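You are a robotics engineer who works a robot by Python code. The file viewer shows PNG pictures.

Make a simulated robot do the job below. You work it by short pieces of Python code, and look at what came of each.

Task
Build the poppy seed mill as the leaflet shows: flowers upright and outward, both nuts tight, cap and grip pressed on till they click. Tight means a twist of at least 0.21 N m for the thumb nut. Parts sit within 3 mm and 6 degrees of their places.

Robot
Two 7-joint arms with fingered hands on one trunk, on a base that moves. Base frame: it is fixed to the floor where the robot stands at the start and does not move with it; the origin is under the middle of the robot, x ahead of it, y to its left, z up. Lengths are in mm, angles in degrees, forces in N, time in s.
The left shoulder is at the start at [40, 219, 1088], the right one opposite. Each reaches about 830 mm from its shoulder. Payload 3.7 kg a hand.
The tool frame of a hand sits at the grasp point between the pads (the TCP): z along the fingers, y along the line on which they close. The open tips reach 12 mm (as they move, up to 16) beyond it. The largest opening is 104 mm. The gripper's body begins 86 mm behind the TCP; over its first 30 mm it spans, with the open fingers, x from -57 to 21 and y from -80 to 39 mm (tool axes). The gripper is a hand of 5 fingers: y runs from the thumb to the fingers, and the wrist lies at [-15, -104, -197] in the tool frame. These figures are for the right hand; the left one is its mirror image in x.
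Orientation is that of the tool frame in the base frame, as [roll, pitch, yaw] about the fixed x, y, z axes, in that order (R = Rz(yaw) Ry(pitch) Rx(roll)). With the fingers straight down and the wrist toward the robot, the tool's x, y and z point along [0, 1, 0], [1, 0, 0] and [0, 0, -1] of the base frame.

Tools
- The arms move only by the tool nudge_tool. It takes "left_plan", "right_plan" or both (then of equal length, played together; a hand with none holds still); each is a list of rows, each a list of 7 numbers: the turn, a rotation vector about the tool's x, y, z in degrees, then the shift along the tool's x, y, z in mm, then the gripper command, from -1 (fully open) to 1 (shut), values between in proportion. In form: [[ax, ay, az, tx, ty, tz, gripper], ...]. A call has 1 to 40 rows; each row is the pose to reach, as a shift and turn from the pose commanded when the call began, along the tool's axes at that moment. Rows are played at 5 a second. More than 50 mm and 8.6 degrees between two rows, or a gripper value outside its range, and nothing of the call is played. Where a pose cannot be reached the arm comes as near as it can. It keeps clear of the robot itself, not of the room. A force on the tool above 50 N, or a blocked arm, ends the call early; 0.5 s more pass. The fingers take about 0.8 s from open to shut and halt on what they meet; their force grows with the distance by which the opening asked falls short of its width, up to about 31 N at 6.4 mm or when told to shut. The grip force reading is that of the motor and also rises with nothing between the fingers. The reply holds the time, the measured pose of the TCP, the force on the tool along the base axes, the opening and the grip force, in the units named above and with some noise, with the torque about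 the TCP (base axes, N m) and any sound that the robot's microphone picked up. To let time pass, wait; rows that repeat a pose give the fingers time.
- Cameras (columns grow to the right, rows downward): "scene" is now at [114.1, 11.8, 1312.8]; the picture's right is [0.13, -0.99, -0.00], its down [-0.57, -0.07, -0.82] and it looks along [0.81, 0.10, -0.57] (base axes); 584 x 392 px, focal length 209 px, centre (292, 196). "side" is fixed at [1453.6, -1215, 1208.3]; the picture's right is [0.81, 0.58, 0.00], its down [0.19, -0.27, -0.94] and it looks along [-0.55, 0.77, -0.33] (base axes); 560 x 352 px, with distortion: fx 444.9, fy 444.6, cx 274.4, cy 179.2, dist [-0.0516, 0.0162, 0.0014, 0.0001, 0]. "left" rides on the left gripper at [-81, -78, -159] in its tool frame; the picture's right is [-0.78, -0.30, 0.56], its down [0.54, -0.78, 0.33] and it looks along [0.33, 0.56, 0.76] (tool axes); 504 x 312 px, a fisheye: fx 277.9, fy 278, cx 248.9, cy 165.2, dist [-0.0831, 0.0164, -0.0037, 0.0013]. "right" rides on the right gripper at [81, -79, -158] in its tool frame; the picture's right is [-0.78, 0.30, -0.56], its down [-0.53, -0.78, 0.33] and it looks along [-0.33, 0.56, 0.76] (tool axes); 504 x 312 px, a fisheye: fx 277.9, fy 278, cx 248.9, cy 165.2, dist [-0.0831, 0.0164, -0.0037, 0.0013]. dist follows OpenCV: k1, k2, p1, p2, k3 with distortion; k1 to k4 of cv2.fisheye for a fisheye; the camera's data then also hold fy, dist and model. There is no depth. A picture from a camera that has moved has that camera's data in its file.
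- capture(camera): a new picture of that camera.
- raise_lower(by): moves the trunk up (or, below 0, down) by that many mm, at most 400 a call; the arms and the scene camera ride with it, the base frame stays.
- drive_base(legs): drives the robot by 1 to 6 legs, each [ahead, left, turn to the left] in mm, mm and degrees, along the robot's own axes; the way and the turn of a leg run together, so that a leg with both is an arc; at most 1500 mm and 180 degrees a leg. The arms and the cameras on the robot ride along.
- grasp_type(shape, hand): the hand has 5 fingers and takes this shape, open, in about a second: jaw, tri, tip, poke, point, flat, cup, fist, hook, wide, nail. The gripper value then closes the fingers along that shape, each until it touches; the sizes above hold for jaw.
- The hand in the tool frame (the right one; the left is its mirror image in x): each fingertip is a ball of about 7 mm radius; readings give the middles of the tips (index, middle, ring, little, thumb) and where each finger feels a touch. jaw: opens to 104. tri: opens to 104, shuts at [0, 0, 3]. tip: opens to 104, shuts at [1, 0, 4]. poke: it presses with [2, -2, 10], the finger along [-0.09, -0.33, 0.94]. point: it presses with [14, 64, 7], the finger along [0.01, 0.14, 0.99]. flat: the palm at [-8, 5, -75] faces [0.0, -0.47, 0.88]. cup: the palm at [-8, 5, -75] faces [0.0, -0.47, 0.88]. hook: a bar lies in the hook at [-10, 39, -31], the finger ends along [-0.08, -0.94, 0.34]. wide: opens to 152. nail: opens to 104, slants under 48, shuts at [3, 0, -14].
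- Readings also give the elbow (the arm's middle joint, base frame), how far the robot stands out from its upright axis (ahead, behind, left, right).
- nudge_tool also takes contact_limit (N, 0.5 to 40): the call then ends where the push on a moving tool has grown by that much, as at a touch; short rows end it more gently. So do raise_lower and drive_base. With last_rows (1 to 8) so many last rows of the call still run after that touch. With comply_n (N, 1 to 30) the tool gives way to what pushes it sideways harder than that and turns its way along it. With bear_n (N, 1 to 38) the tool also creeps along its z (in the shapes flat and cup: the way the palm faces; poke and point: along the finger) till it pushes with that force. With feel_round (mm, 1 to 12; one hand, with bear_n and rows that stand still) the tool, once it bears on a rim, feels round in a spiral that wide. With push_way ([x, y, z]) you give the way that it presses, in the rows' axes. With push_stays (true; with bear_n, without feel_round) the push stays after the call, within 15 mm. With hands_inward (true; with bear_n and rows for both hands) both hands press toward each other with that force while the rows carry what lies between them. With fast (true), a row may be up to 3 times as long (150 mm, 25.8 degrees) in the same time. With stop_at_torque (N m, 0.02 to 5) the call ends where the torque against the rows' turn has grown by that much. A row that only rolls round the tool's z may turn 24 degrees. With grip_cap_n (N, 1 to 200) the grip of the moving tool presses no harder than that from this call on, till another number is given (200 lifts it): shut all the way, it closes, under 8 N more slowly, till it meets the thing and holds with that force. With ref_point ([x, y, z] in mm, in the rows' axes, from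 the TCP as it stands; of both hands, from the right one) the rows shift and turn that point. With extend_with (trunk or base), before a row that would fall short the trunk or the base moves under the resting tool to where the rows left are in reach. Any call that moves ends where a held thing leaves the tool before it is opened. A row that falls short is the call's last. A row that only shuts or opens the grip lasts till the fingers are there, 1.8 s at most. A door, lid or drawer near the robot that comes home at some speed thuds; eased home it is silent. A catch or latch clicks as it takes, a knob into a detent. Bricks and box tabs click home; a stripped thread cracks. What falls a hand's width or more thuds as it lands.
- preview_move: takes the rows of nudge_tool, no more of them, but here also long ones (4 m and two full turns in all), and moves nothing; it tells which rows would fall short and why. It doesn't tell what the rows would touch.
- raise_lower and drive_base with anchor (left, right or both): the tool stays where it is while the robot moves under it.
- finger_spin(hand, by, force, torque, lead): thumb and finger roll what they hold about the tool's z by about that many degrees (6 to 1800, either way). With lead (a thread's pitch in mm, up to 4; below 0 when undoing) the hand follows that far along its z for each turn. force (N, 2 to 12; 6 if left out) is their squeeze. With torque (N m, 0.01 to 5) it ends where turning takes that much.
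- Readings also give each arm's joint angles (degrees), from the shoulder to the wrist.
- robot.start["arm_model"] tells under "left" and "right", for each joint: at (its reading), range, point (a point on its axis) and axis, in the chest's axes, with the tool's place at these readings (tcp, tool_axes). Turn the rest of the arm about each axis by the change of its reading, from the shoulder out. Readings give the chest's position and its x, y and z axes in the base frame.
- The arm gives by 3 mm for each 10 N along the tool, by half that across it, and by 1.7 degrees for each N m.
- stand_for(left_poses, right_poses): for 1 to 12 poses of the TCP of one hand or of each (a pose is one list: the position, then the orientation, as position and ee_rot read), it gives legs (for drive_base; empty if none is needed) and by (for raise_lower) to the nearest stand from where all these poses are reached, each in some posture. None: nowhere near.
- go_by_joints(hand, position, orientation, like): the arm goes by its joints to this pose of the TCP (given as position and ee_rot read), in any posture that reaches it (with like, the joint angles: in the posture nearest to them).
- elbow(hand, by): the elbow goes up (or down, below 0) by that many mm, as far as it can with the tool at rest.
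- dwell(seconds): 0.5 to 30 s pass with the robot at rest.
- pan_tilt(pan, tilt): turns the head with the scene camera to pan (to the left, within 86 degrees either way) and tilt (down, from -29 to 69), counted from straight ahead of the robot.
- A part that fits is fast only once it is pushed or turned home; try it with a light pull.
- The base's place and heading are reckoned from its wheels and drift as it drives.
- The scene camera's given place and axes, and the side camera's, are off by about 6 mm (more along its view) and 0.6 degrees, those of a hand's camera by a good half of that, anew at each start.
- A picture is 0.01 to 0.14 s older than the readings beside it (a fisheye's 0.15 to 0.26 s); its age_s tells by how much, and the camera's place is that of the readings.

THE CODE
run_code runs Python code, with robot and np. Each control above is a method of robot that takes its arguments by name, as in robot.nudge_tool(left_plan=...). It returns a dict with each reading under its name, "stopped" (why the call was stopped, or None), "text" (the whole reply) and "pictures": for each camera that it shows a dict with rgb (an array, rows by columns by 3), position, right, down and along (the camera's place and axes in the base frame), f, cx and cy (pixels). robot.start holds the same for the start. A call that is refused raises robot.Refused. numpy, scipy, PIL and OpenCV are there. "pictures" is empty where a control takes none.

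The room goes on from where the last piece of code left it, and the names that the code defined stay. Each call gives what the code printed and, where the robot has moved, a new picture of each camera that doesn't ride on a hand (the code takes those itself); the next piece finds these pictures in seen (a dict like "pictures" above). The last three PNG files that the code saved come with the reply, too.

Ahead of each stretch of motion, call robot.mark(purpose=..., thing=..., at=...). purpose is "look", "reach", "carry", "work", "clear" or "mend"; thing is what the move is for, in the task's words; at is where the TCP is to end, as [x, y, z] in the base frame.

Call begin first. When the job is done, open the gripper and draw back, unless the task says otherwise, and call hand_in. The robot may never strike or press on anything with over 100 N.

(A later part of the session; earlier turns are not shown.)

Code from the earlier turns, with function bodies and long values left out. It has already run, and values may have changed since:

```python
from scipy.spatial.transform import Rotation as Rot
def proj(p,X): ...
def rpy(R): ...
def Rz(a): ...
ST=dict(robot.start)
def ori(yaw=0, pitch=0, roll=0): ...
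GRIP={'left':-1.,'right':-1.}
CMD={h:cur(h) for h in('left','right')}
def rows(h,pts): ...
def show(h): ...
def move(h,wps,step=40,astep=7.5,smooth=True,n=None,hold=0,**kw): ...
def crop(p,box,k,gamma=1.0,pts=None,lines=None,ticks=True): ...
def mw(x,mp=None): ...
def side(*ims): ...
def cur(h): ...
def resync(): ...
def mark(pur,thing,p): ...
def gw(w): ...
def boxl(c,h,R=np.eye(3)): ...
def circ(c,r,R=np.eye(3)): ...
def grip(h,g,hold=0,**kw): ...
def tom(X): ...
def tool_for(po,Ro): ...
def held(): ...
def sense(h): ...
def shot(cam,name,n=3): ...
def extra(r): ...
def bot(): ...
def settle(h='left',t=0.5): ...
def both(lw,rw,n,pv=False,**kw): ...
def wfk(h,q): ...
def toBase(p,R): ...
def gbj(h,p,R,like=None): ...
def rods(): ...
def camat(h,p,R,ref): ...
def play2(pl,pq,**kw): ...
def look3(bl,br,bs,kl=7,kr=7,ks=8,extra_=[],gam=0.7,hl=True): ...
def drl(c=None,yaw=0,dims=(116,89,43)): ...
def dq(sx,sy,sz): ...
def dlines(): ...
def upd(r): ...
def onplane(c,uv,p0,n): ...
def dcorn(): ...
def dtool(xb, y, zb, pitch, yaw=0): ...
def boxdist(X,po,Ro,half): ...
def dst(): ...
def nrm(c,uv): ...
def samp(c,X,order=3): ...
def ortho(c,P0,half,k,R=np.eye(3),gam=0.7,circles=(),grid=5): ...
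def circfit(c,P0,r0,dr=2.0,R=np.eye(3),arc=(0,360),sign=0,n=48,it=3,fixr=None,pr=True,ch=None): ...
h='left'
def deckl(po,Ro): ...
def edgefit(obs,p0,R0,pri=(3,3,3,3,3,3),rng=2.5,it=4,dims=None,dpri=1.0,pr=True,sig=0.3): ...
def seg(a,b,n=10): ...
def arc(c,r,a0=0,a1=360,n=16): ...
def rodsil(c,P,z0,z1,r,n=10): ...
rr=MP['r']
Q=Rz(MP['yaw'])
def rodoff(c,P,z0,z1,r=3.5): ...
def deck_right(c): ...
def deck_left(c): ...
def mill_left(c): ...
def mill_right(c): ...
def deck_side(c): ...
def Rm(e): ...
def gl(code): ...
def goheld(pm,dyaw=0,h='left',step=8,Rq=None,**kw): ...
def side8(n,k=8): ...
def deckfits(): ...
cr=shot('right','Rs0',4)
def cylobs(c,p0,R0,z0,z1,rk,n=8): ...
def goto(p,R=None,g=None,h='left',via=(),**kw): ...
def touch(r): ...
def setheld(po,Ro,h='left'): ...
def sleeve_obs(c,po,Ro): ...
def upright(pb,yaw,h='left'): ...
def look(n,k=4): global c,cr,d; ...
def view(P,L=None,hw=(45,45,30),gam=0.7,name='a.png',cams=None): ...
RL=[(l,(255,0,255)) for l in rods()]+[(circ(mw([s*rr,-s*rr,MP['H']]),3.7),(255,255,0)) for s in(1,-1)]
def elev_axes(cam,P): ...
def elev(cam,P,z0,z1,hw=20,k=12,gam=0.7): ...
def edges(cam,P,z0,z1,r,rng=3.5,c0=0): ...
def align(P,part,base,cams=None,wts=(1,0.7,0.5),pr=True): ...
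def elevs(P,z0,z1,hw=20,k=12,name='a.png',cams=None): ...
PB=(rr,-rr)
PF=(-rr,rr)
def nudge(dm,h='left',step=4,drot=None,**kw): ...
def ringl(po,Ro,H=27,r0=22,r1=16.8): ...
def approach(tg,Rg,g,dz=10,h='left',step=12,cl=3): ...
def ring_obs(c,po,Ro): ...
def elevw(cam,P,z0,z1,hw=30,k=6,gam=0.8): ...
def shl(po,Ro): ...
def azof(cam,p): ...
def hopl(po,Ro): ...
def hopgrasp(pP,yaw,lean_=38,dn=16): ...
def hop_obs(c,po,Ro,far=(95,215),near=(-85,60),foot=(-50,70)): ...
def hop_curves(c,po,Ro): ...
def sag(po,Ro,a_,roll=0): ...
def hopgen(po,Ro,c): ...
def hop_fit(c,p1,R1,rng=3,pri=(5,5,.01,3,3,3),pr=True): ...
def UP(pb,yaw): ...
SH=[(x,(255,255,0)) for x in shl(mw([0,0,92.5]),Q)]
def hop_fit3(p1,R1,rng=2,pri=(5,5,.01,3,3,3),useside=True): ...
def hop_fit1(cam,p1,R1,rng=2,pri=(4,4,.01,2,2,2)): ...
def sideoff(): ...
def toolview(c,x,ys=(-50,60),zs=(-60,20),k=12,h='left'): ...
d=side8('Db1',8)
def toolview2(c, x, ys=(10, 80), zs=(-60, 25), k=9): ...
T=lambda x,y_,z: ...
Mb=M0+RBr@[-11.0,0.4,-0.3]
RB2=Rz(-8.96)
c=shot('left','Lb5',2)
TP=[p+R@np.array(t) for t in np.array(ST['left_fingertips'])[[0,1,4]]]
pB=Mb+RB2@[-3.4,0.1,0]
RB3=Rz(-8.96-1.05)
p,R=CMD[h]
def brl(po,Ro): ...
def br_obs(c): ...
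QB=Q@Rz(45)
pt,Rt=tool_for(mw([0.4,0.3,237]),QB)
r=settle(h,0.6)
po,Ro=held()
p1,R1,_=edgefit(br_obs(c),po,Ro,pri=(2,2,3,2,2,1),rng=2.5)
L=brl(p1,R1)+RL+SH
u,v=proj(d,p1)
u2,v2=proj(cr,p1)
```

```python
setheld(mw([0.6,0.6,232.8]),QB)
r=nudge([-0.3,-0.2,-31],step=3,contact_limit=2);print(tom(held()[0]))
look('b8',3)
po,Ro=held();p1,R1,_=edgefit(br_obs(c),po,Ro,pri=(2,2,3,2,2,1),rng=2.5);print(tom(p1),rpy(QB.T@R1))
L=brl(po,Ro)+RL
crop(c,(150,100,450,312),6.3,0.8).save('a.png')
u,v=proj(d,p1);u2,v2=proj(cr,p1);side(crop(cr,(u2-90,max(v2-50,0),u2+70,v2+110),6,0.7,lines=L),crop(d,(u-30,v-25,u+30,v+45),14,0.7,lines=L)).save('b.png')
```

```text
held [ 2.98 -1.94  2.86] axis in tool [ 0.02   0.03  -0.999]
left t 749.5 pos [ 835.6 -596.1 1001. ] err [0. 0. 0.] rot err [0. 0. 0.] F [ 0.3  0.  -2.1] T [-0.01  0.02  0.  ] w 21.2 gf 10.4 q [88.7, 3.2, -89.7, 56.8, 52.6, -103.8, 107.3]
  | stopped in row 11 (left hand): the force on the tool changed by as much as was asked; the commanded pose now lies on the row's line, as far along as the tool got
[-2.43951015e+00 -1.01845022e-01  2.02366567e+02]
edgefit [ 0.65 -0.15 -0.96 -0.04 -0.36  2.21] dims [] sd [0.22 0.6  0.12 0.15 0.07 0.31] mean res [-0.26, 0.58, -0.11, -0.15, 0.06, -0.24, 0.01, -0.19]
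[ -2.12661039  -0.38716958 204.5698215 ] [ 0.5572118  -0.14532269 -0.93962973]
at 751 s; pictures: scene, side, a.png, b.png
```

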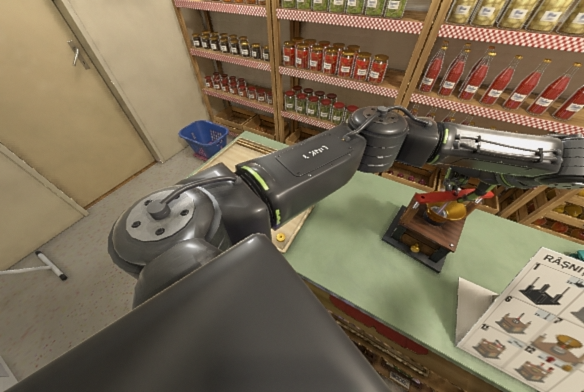

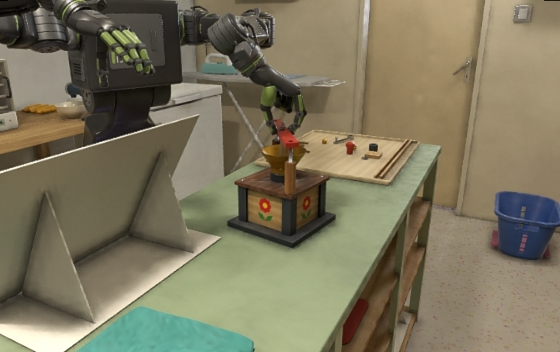

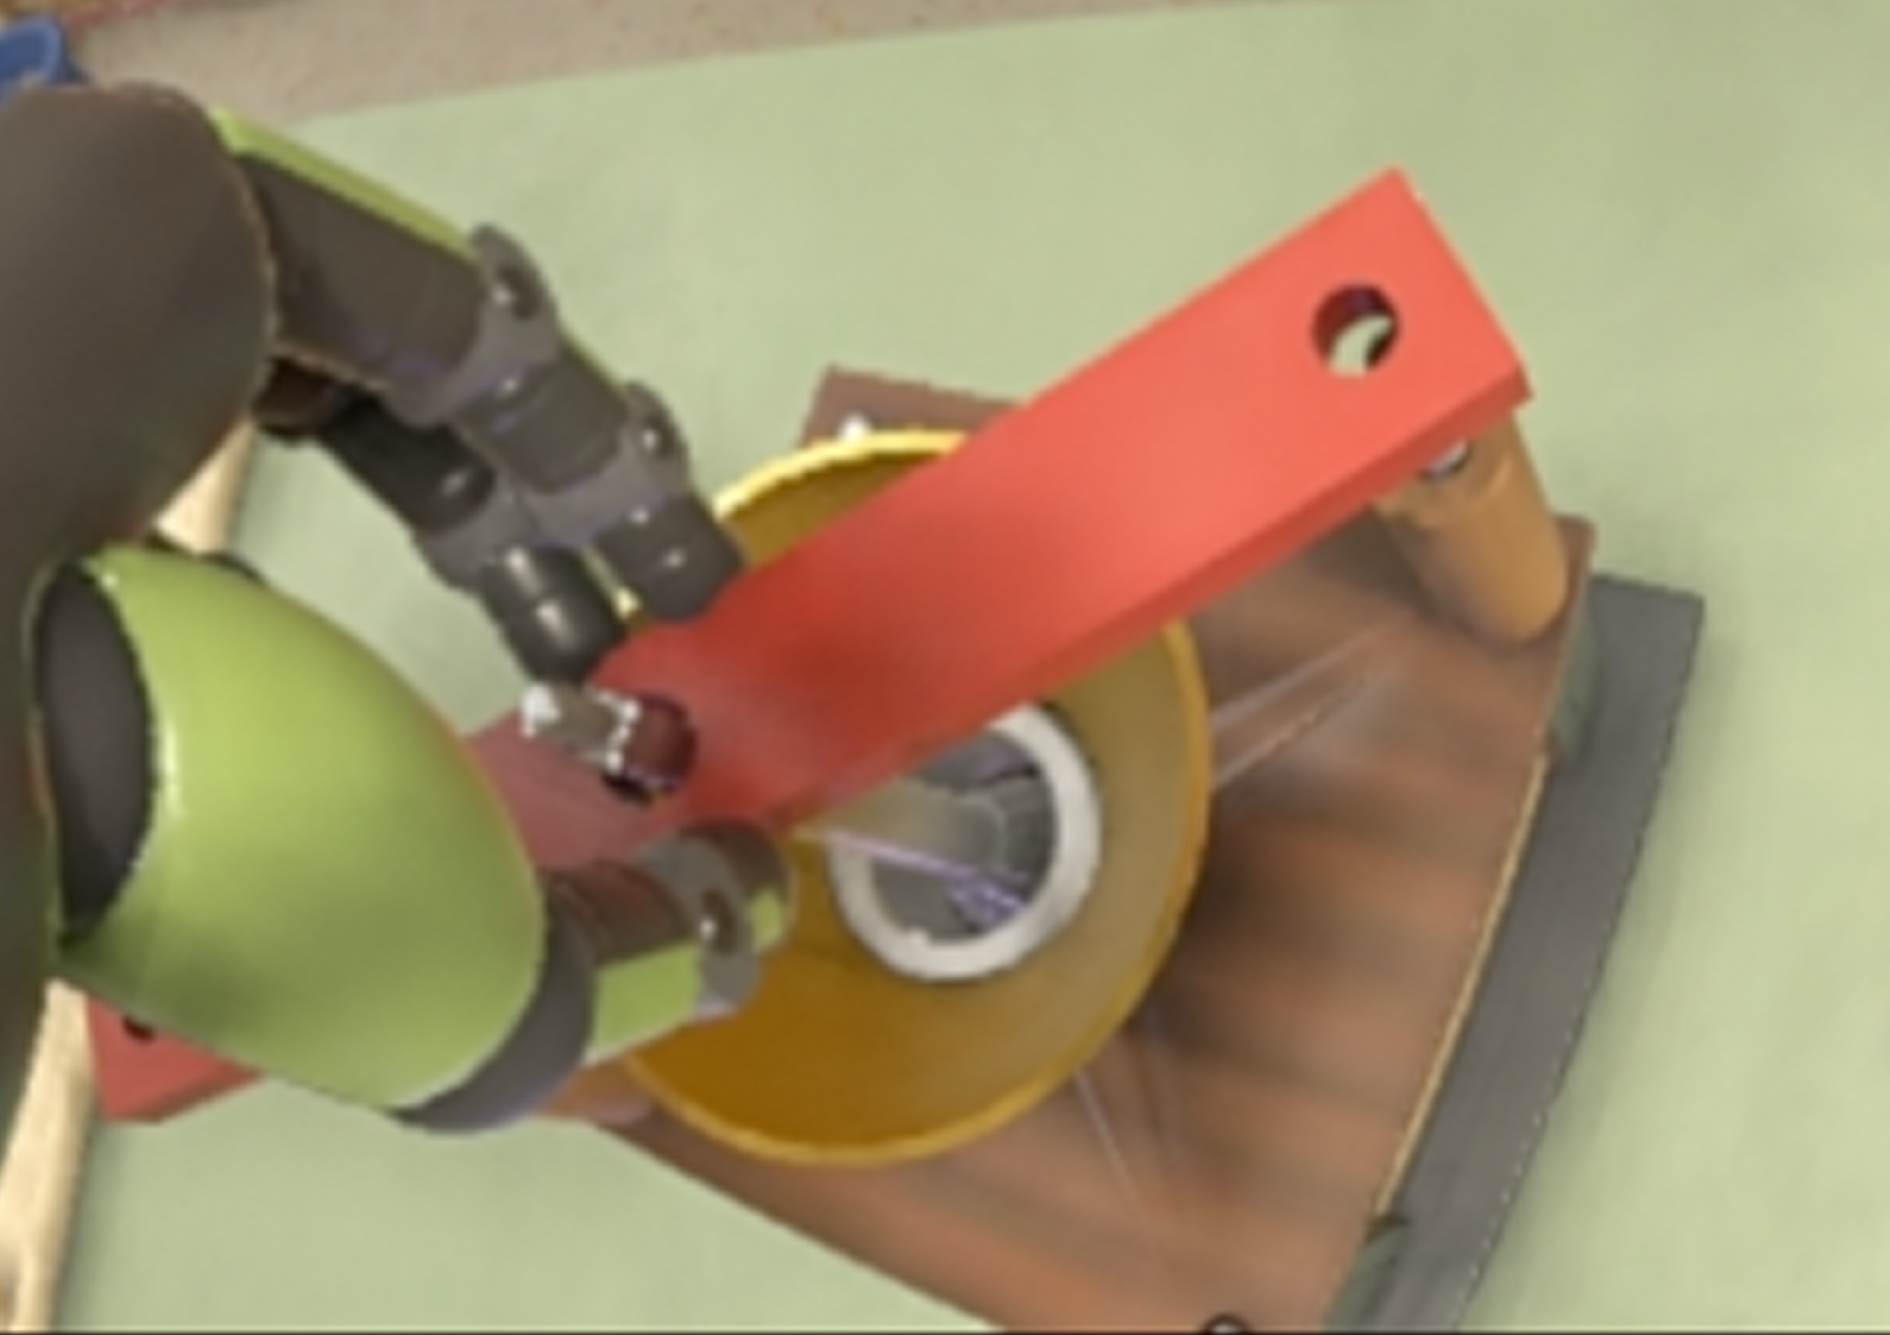

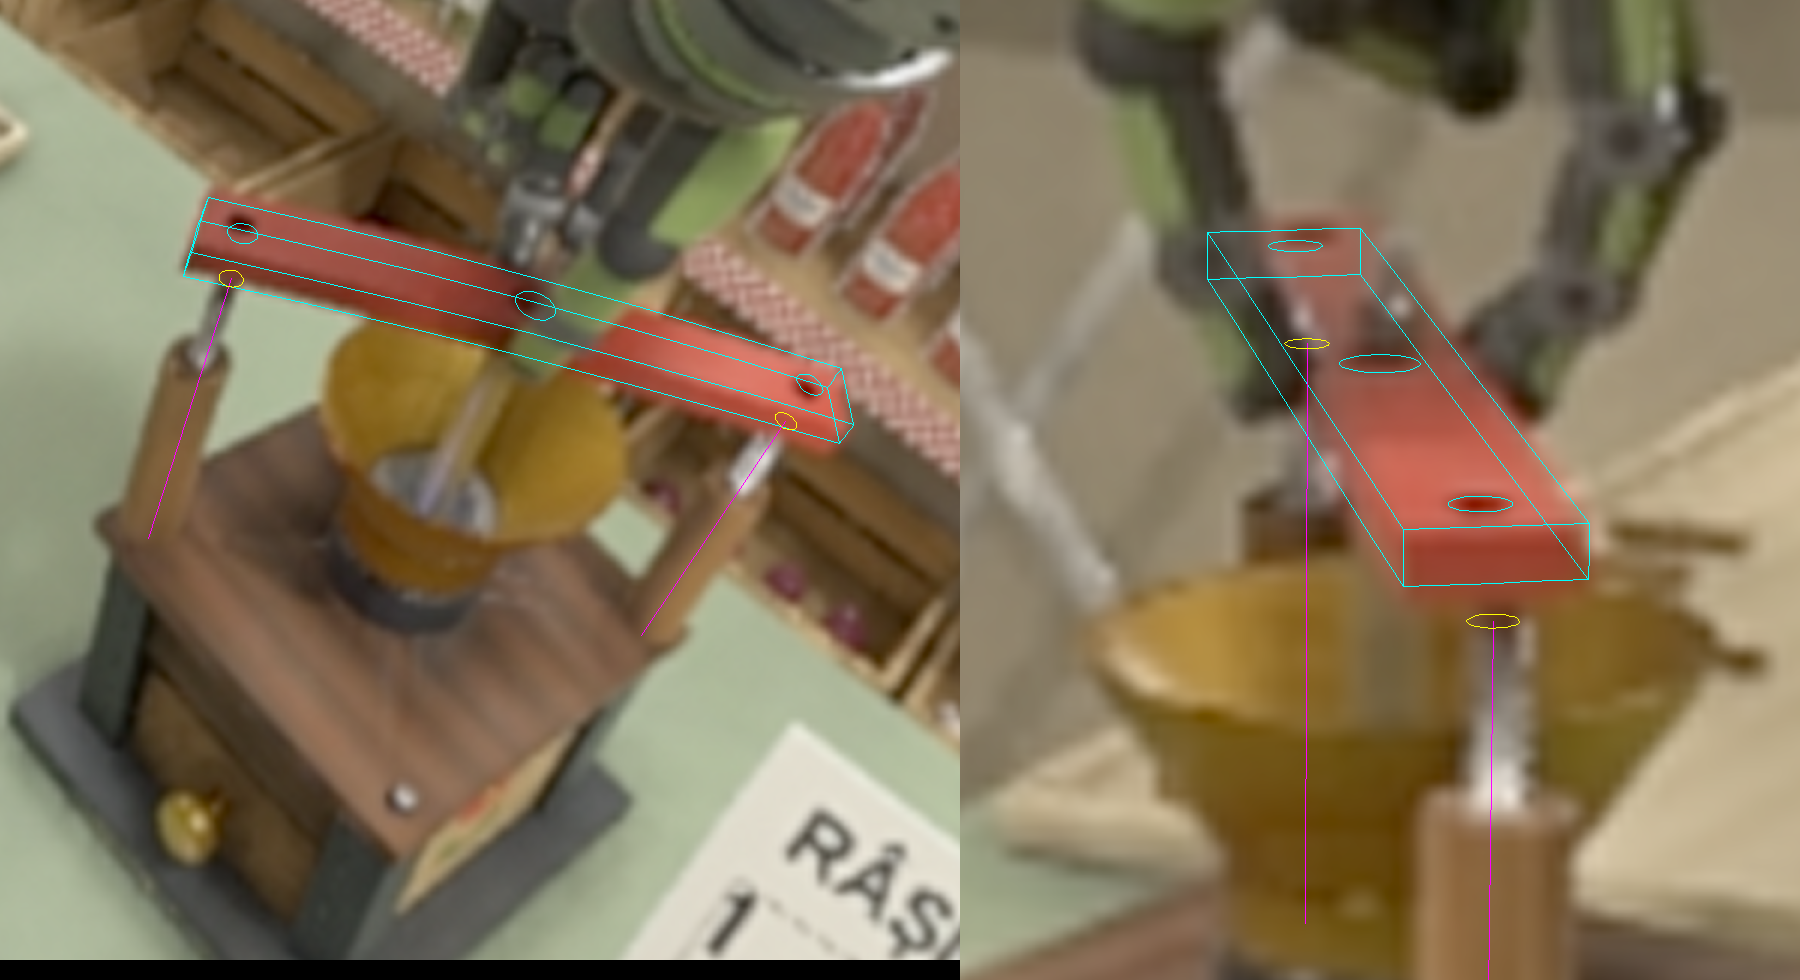

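```python
r=nudge([2.3,0.5,0.5],drot=Rz(0.8),step=3,contact_limit=2.5);print(tom(held()[0]))
def brcheck(n):
    look(n,3)
    po,Ro=held();p1,R1,_=edgefit(br_obs(c)[:5]+br_obs(c)[6:],po,Ro,pri=(2,1,3,2,2,1),rng=2.5,pr=False);print('bridge',tom(p1).round(2),rpy(QB.T@R1).round(2),'BR hole',tom(p1+R1@[0,-89,0]).round(1),'FL hole',tom(p1+R1@[0,89,0]).round(1))
    # the mill in the same picture: hopper rim, ring, back-right sleeve
    obs=[(c,arc([0,0,158],50.3,-175,-80,14)),(c,arc([0,0,121.7],16.4,-170,-50,10)),(c,arc([rr,-rr,93.3],10.9,-170,-90,8)),(c,seg([-30,-75.7,93.3],[30,-75.7,93.3],8))]
    pm,Rq,_=edgefit(obs[:3],mw([0,0,0]),Q,pri=(.01,.01,.5,3,3,.01),rng=2.5,pr=False);print('mill',tom(pm).round(2),rpy(Q.T@Rq).round(2))
    L=brl(po,Ro)+RL
    side(crop(c,(220,190,290,250),12,0.8),crop(c,(345,125,405,195),12,0.8,lines=[circ(p1+R1@[0,-89,-7.5],4.5,R1),(circ(pm+Rq@[rr,-rr,187],3.7),(255,255,0))])).save('a.png')
    u,v=proj(d,p1);u2,v2=proj(cr,p1);side(crop(cr,(u2-70,max(v2-35,0),u2+70,v2+65),7,0.7),crop(d,(u-30,v-25,u+30,v+35),14,0.7)).save('b.png')
    return p1,R1
p1,R1=brcheck('b9')
```

```text
left t 753.4 pos [ 840.6 -595.2 1002.1] err [2.6 0.8 0.6] rot err [ 0.1  0.  -0.3] F [-0.2 -0.2 -0.9] T [-0.   -0.02  0.  ] w 21.4 gf 9.3 q [88.8, 2.6, -89.7, 55.2, 52.5, -103.6, 106.7]
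[  2.23333931   1.64413759 203.42787252]
bridge [  1.97   0.93 207.25] [0.76 0.56 0.4 ] BR hole [ 65.3 -61.6 206.1] FL hole [-61.4  63.4 208.4]
mill [1.99 2.31 0.  ] [ 0.    0.   -0.12]
at 754 s; pictures: scene, side, a.png, b.png
```

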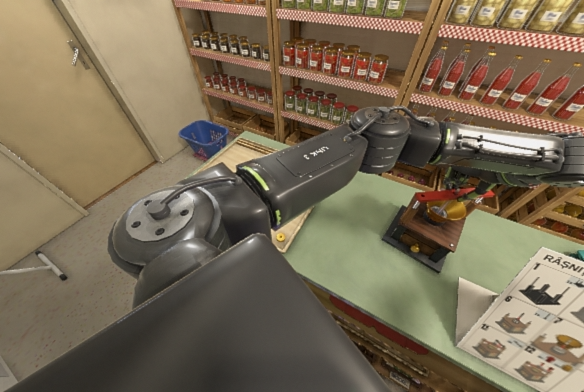

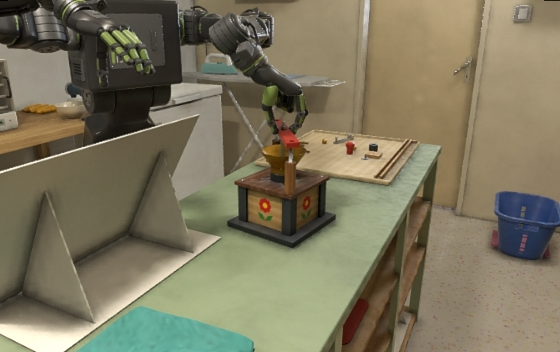

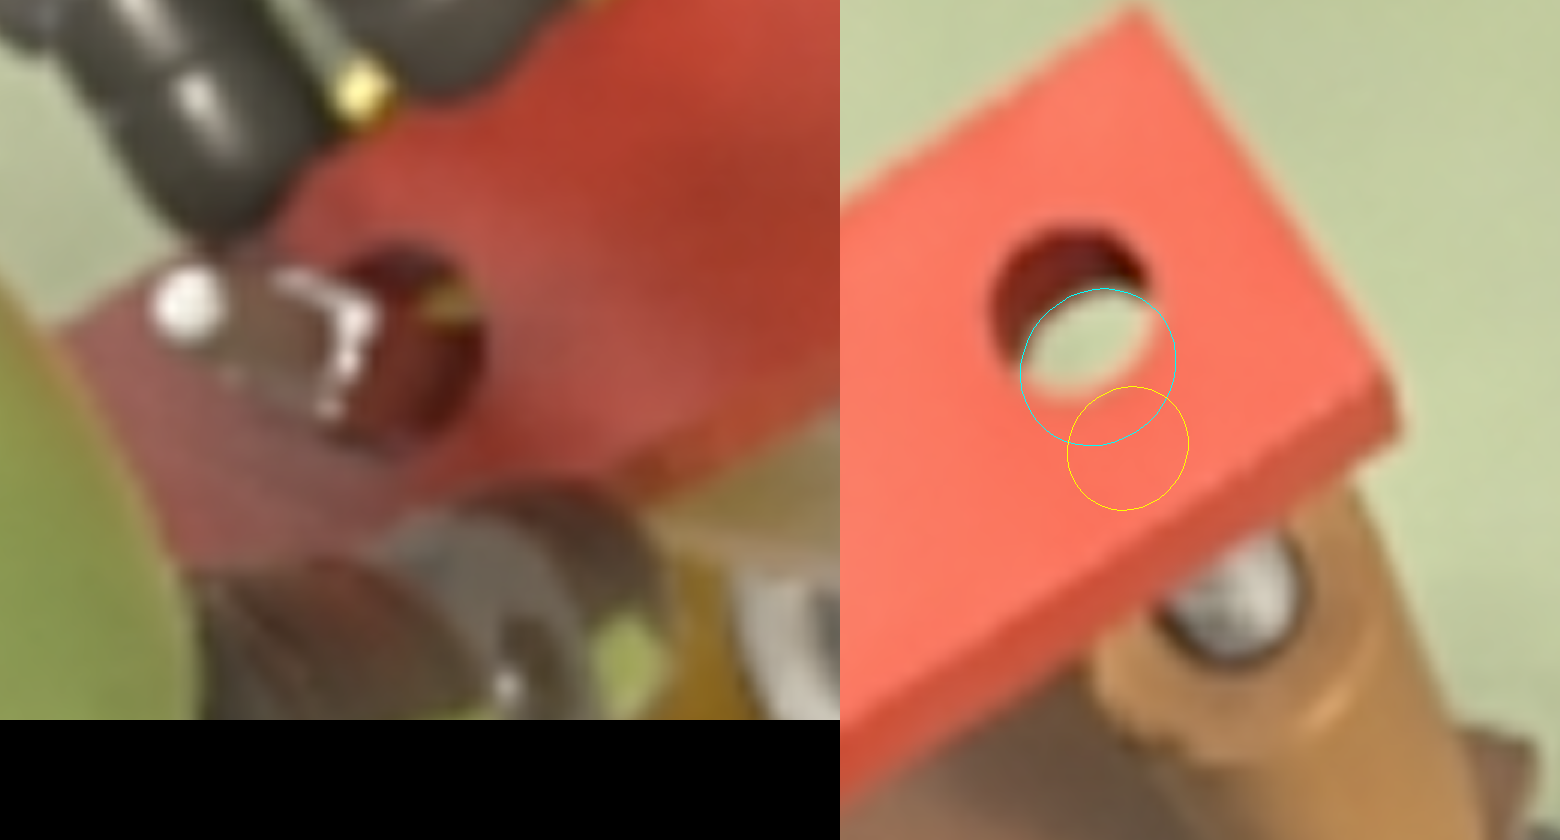

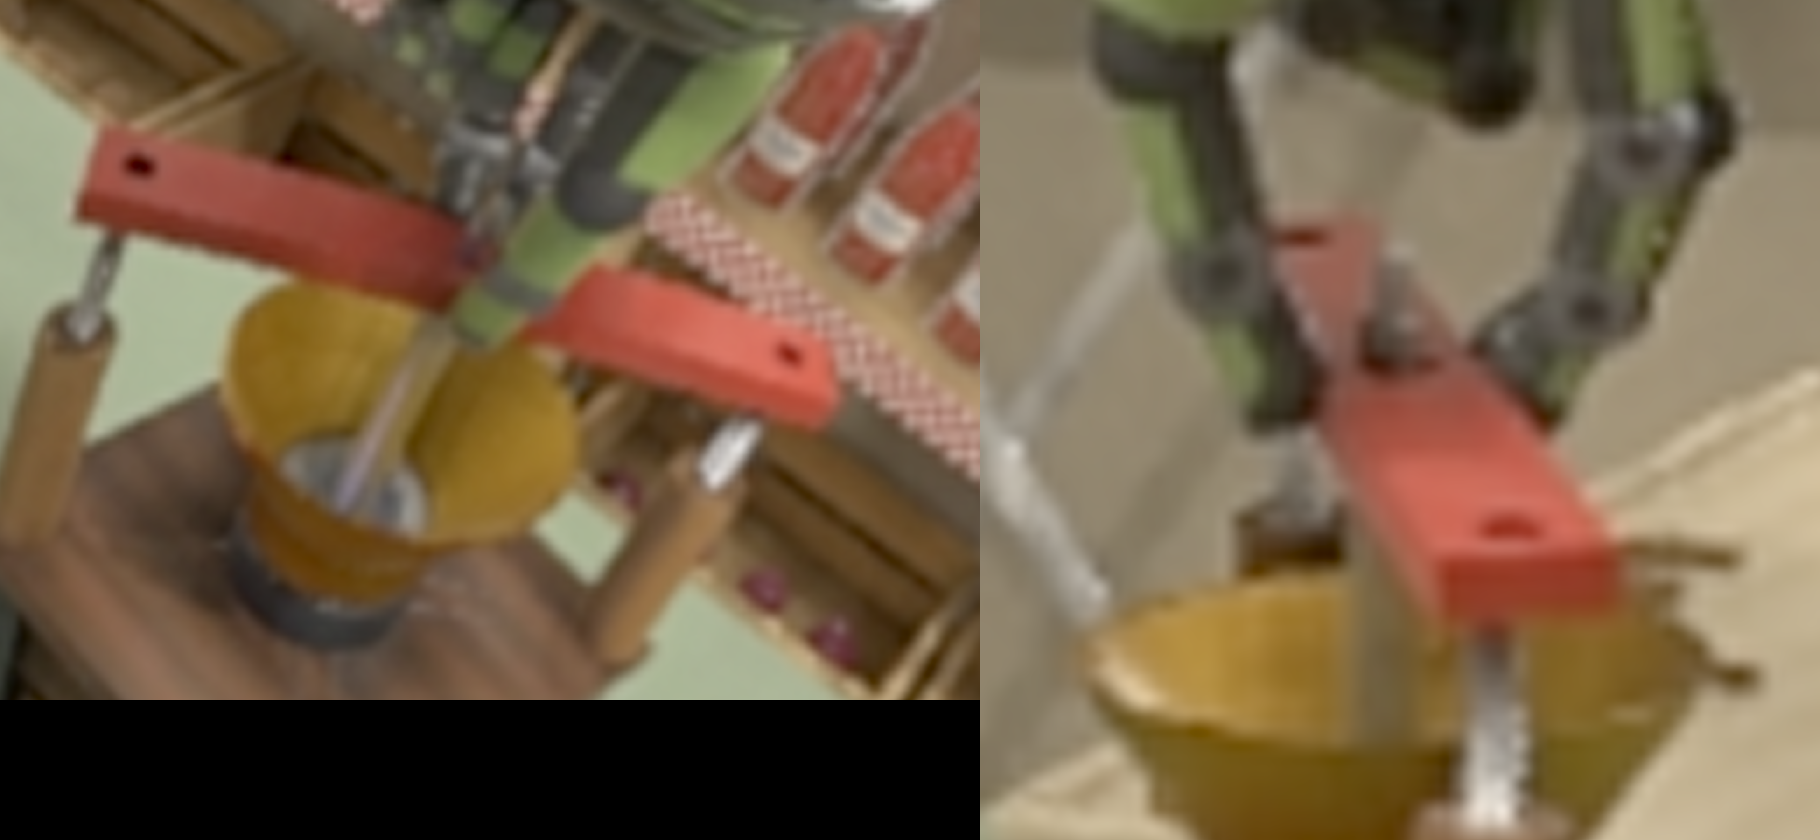

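```python
def play(h,pts,quiet=False,**kw):
    for i in range(0,len(pts),40):
        ch=pts[i:i+40];p0=CMD[h][0]
        r=upd(robot.nudge_tool(**{h+'_plan':rows(h,ch)},**kw));sense(h)
        GRIP[h]=ch[-1][2]
        special=any(k in kw for k in('bear_n','comply_n','feel_round','extend_with','ref_point'))
        pc_,Rc_=cur(h)
        if r['stopped'] and not special and 'lies on the row' in r['text']:
            P=[p0]+[x[0] for x in ch];best=None
            for j in range(len(ch)):
                e=P[j+1]-P[j];t=np.clip((pc_-P[j])@e/max(e@e,1e-9),0,1);q=P[j]+t*e;dd=np.linalg.norm(q-pc_)
                if best is None or dd<best[0]: best=(dd,q,ch[j][1])
            CMD[h]=(best[1],best[2])
        elif r['stopped'] or special or np.linalg.norm(pc_-ch[-1][0])>10: CMD[h]=cur(h)
        else: CMD[h]=(ch[-1][0],ch[-1][1])
        if r['stopped']: break
    if not quiet: show(h)
    extra(r)
    return r
resync()
side(ortho(c,mw([0,0,212]),12,26,R=Q,grid=2),ortho(c,mw([0,0,204]),12,26,R=Q,grid=2),ortho(c,mw([rr,-rr,158]),14,22,R=Q,grid=2)).save('a.png')
side(*[elev(cam,P,150,235,hw=16,k=9) for cam in(cr,d) for P in(PF,(0,0),PB)]).save('b.png')
```

```text
at 754 s; pictures: a.png, b.png
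```

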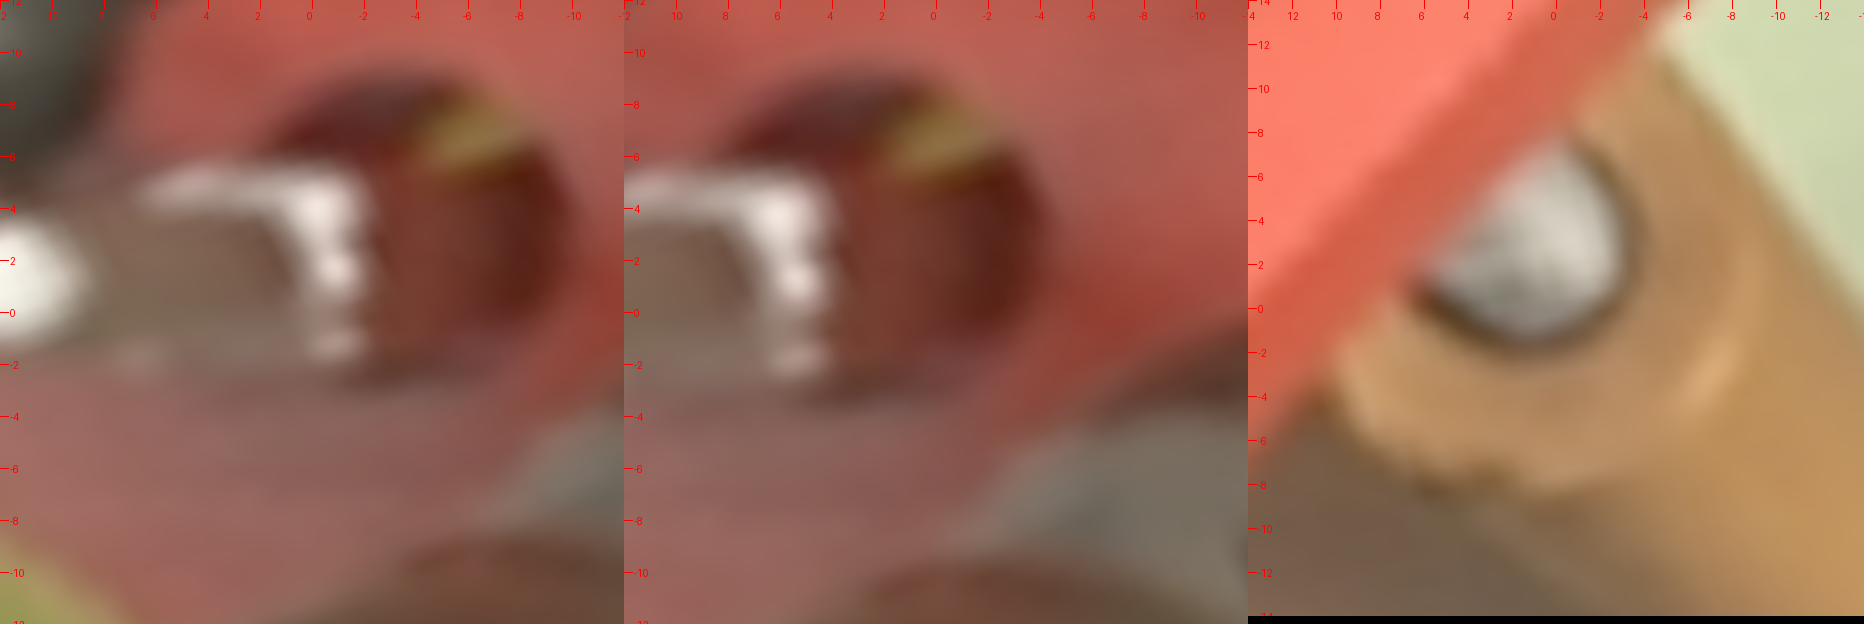

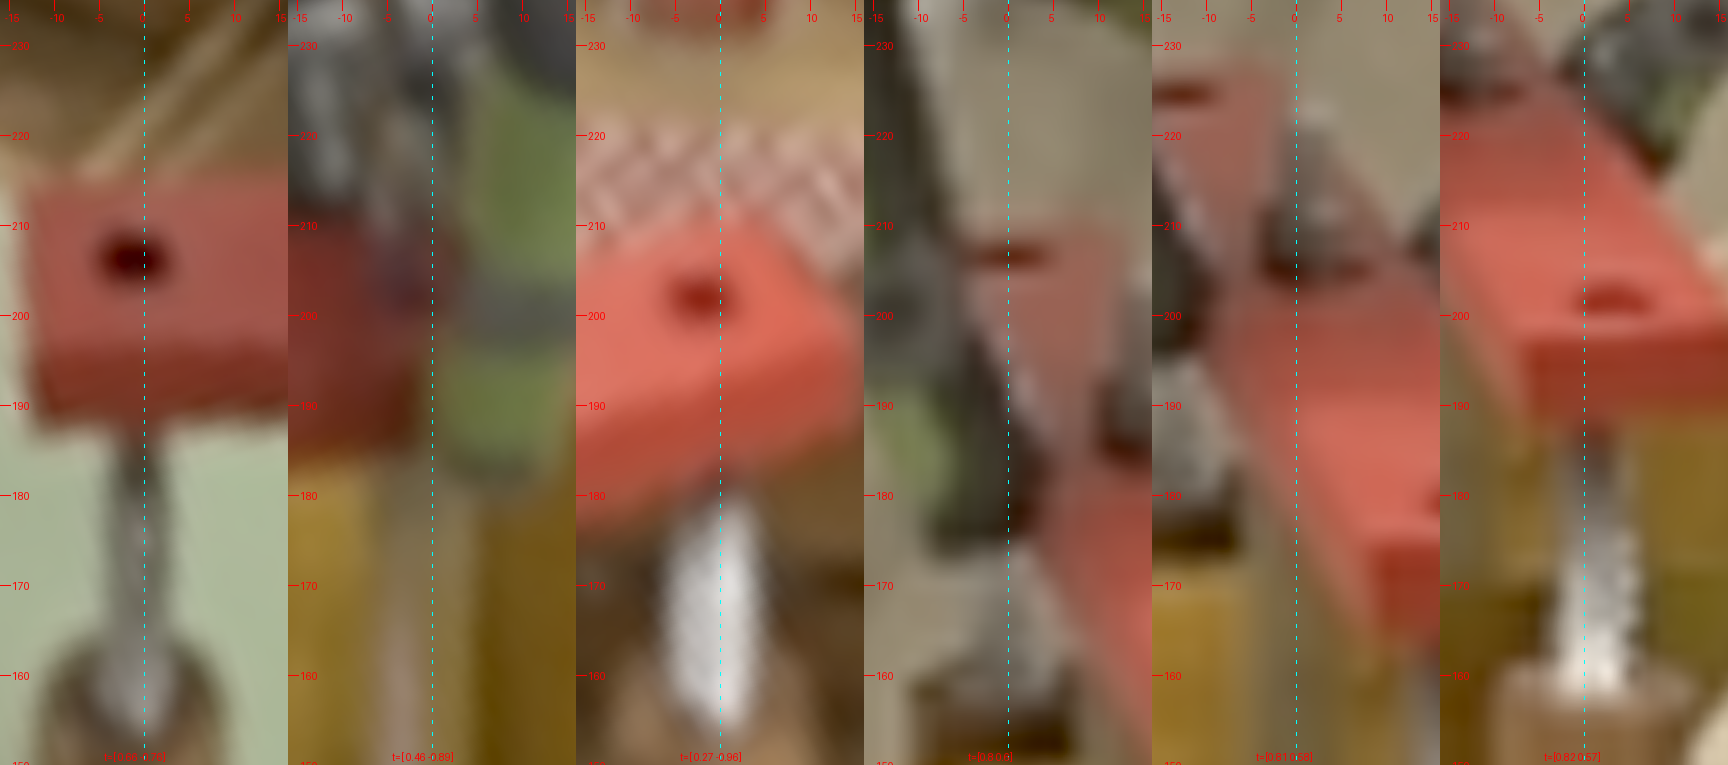

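```python
dR=Rz(-0.5)@Rot.from_rotvec(QB[:,0]*np.radians(-1.2)).as_matrix()
p_b=cur(h)[0]
r=nudge([-0.6,-1.0,-1],drot=dR,step=3,contact_limit=2.5,quiet=True);print((Q.T@(cur(h)[0]-p_b)).round(2))
r=nudge([0,0,-16],step=2,contact_limit=2);print((Q.T@(cur(h)[0]-p_b)).round(2),tom(held()[0]))
look('b10',3)
side(crop(c,(220,190,290,250),12,0.8),crop(c,(345,115,405,185),12,0.8)).save('a.png')
side(*[elev(cam,P,140,225,hw=16,k=9) for cam in(cr,d) for P in(PF,(0,0),PB)]).save('b.png')
```

```text
[-1.24 -2.04 -0.74]
left t 759.2 pos [ 838.7 -598.   985.2] err [-1.3 -1.9  0.1] rot err [-0.   0.1  0.5] F [-0.2 -0.3 -0.8] T [-0.01 -0.01  0.01] w 20.9 gf 9.6 q [87.0, 3.3, -89.8, 56.6, 51.2, -102.2, 108.8]
[ -1.52  -3.07 -16.87] [  0.94151794  -1.45968612 186.51193094]
at 760 s; pictures: scene, side, a.png, b.png
```

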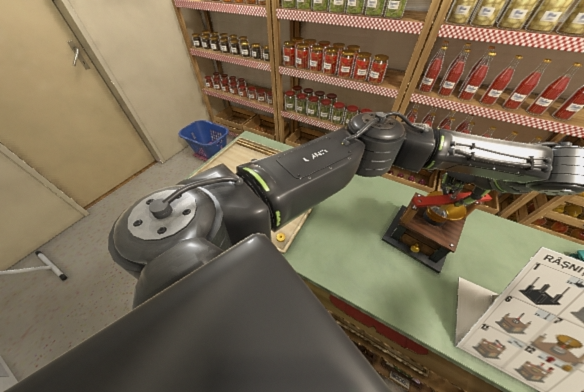

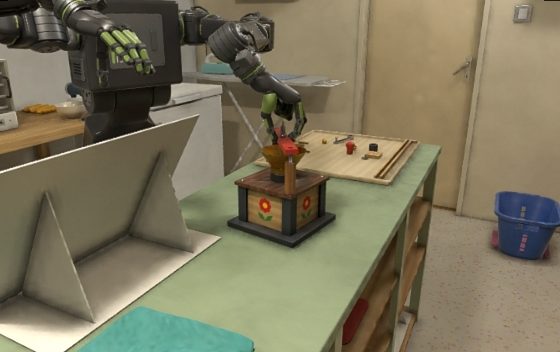

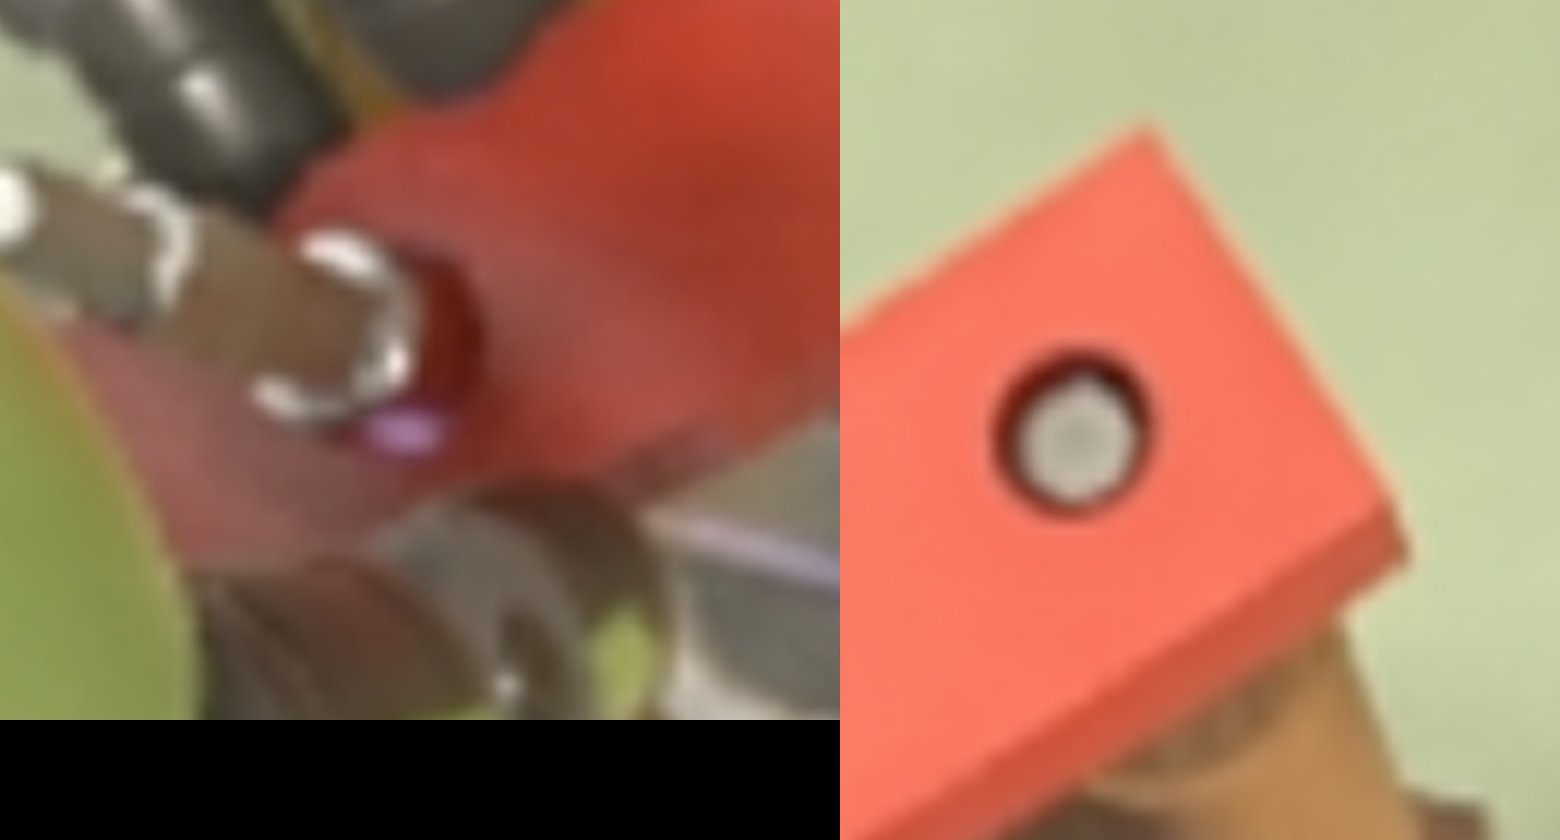

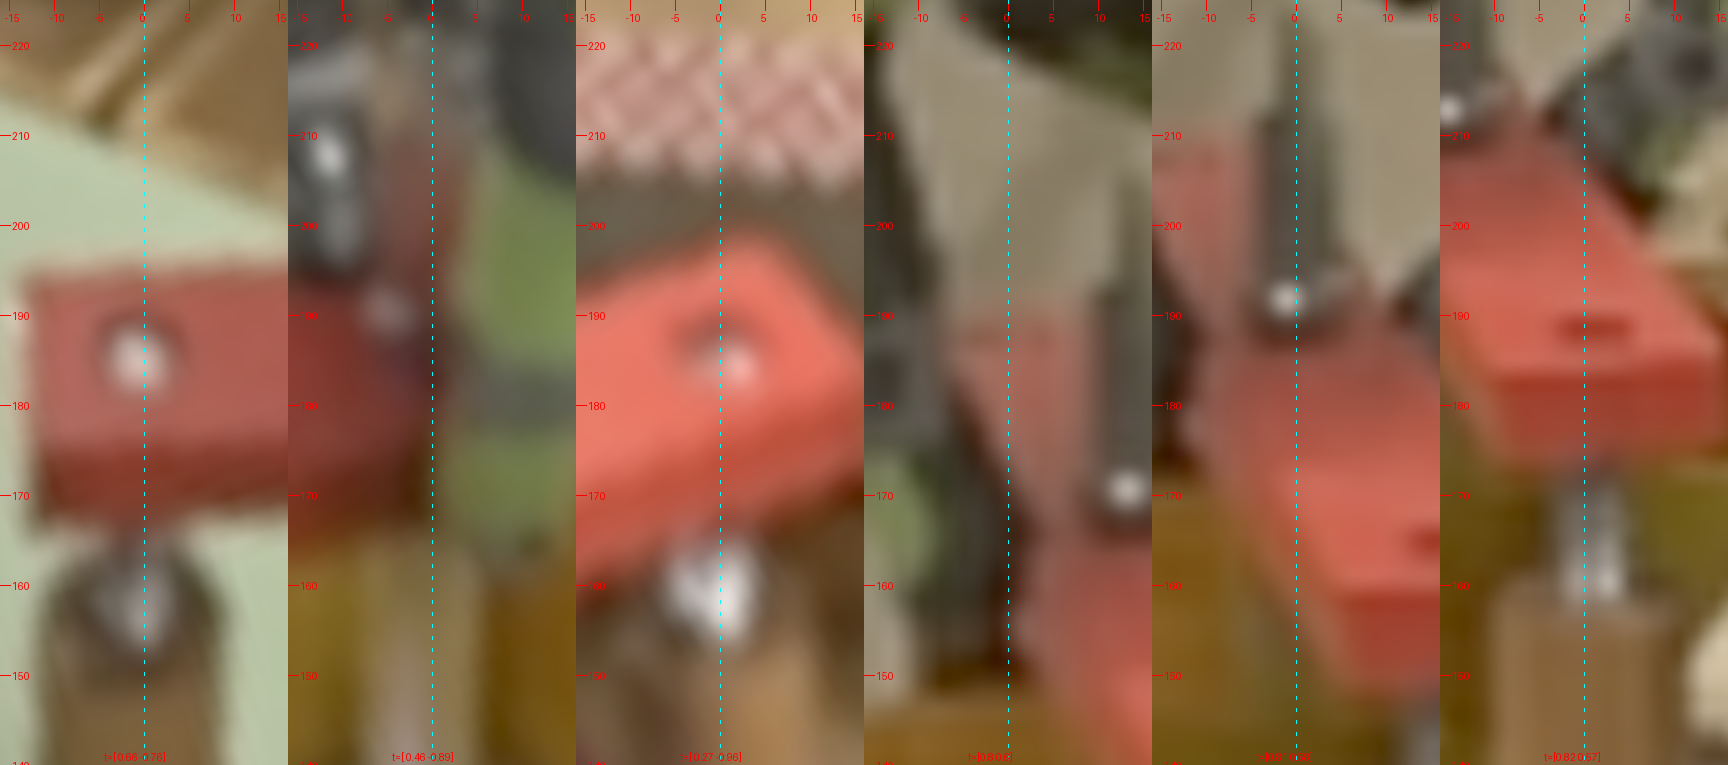

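```python
r=nudge([0.3,0.5,-24],step=3,contact_limit=3);print(tom(held()[0]))
look('b11',3)
side(*[elev(cam,P,130,225,hw=16,k=8) for cam in(cr,d) for P in(PF,(0,0),PB)]).save('b.png')
view(mw([0,0,165]),None,(130,80,45))
```

```text
left t 764.5 pos [ 839.4 -597.5  968. ] err [-0.9 -1.7 -0. ] rot err [-0.   0.2  0.5] F [ 0.2  0.3 -1.7] T [-0.01  0.01 -0.03] w 20.7 gf 10.2 q [85.1, 3.0, -90.1, 55.9, 50.0, -100.9, 109.3]
  | stopped in row 9 (left hand): the force on the tool changed by as much as was asked; the commanded pose now lies on the row's line, as far along as the tool got
[  1.49072083  -0.84717604 169.32758532]
at 765 s; pictures: scene, side, b.png, a.png
```

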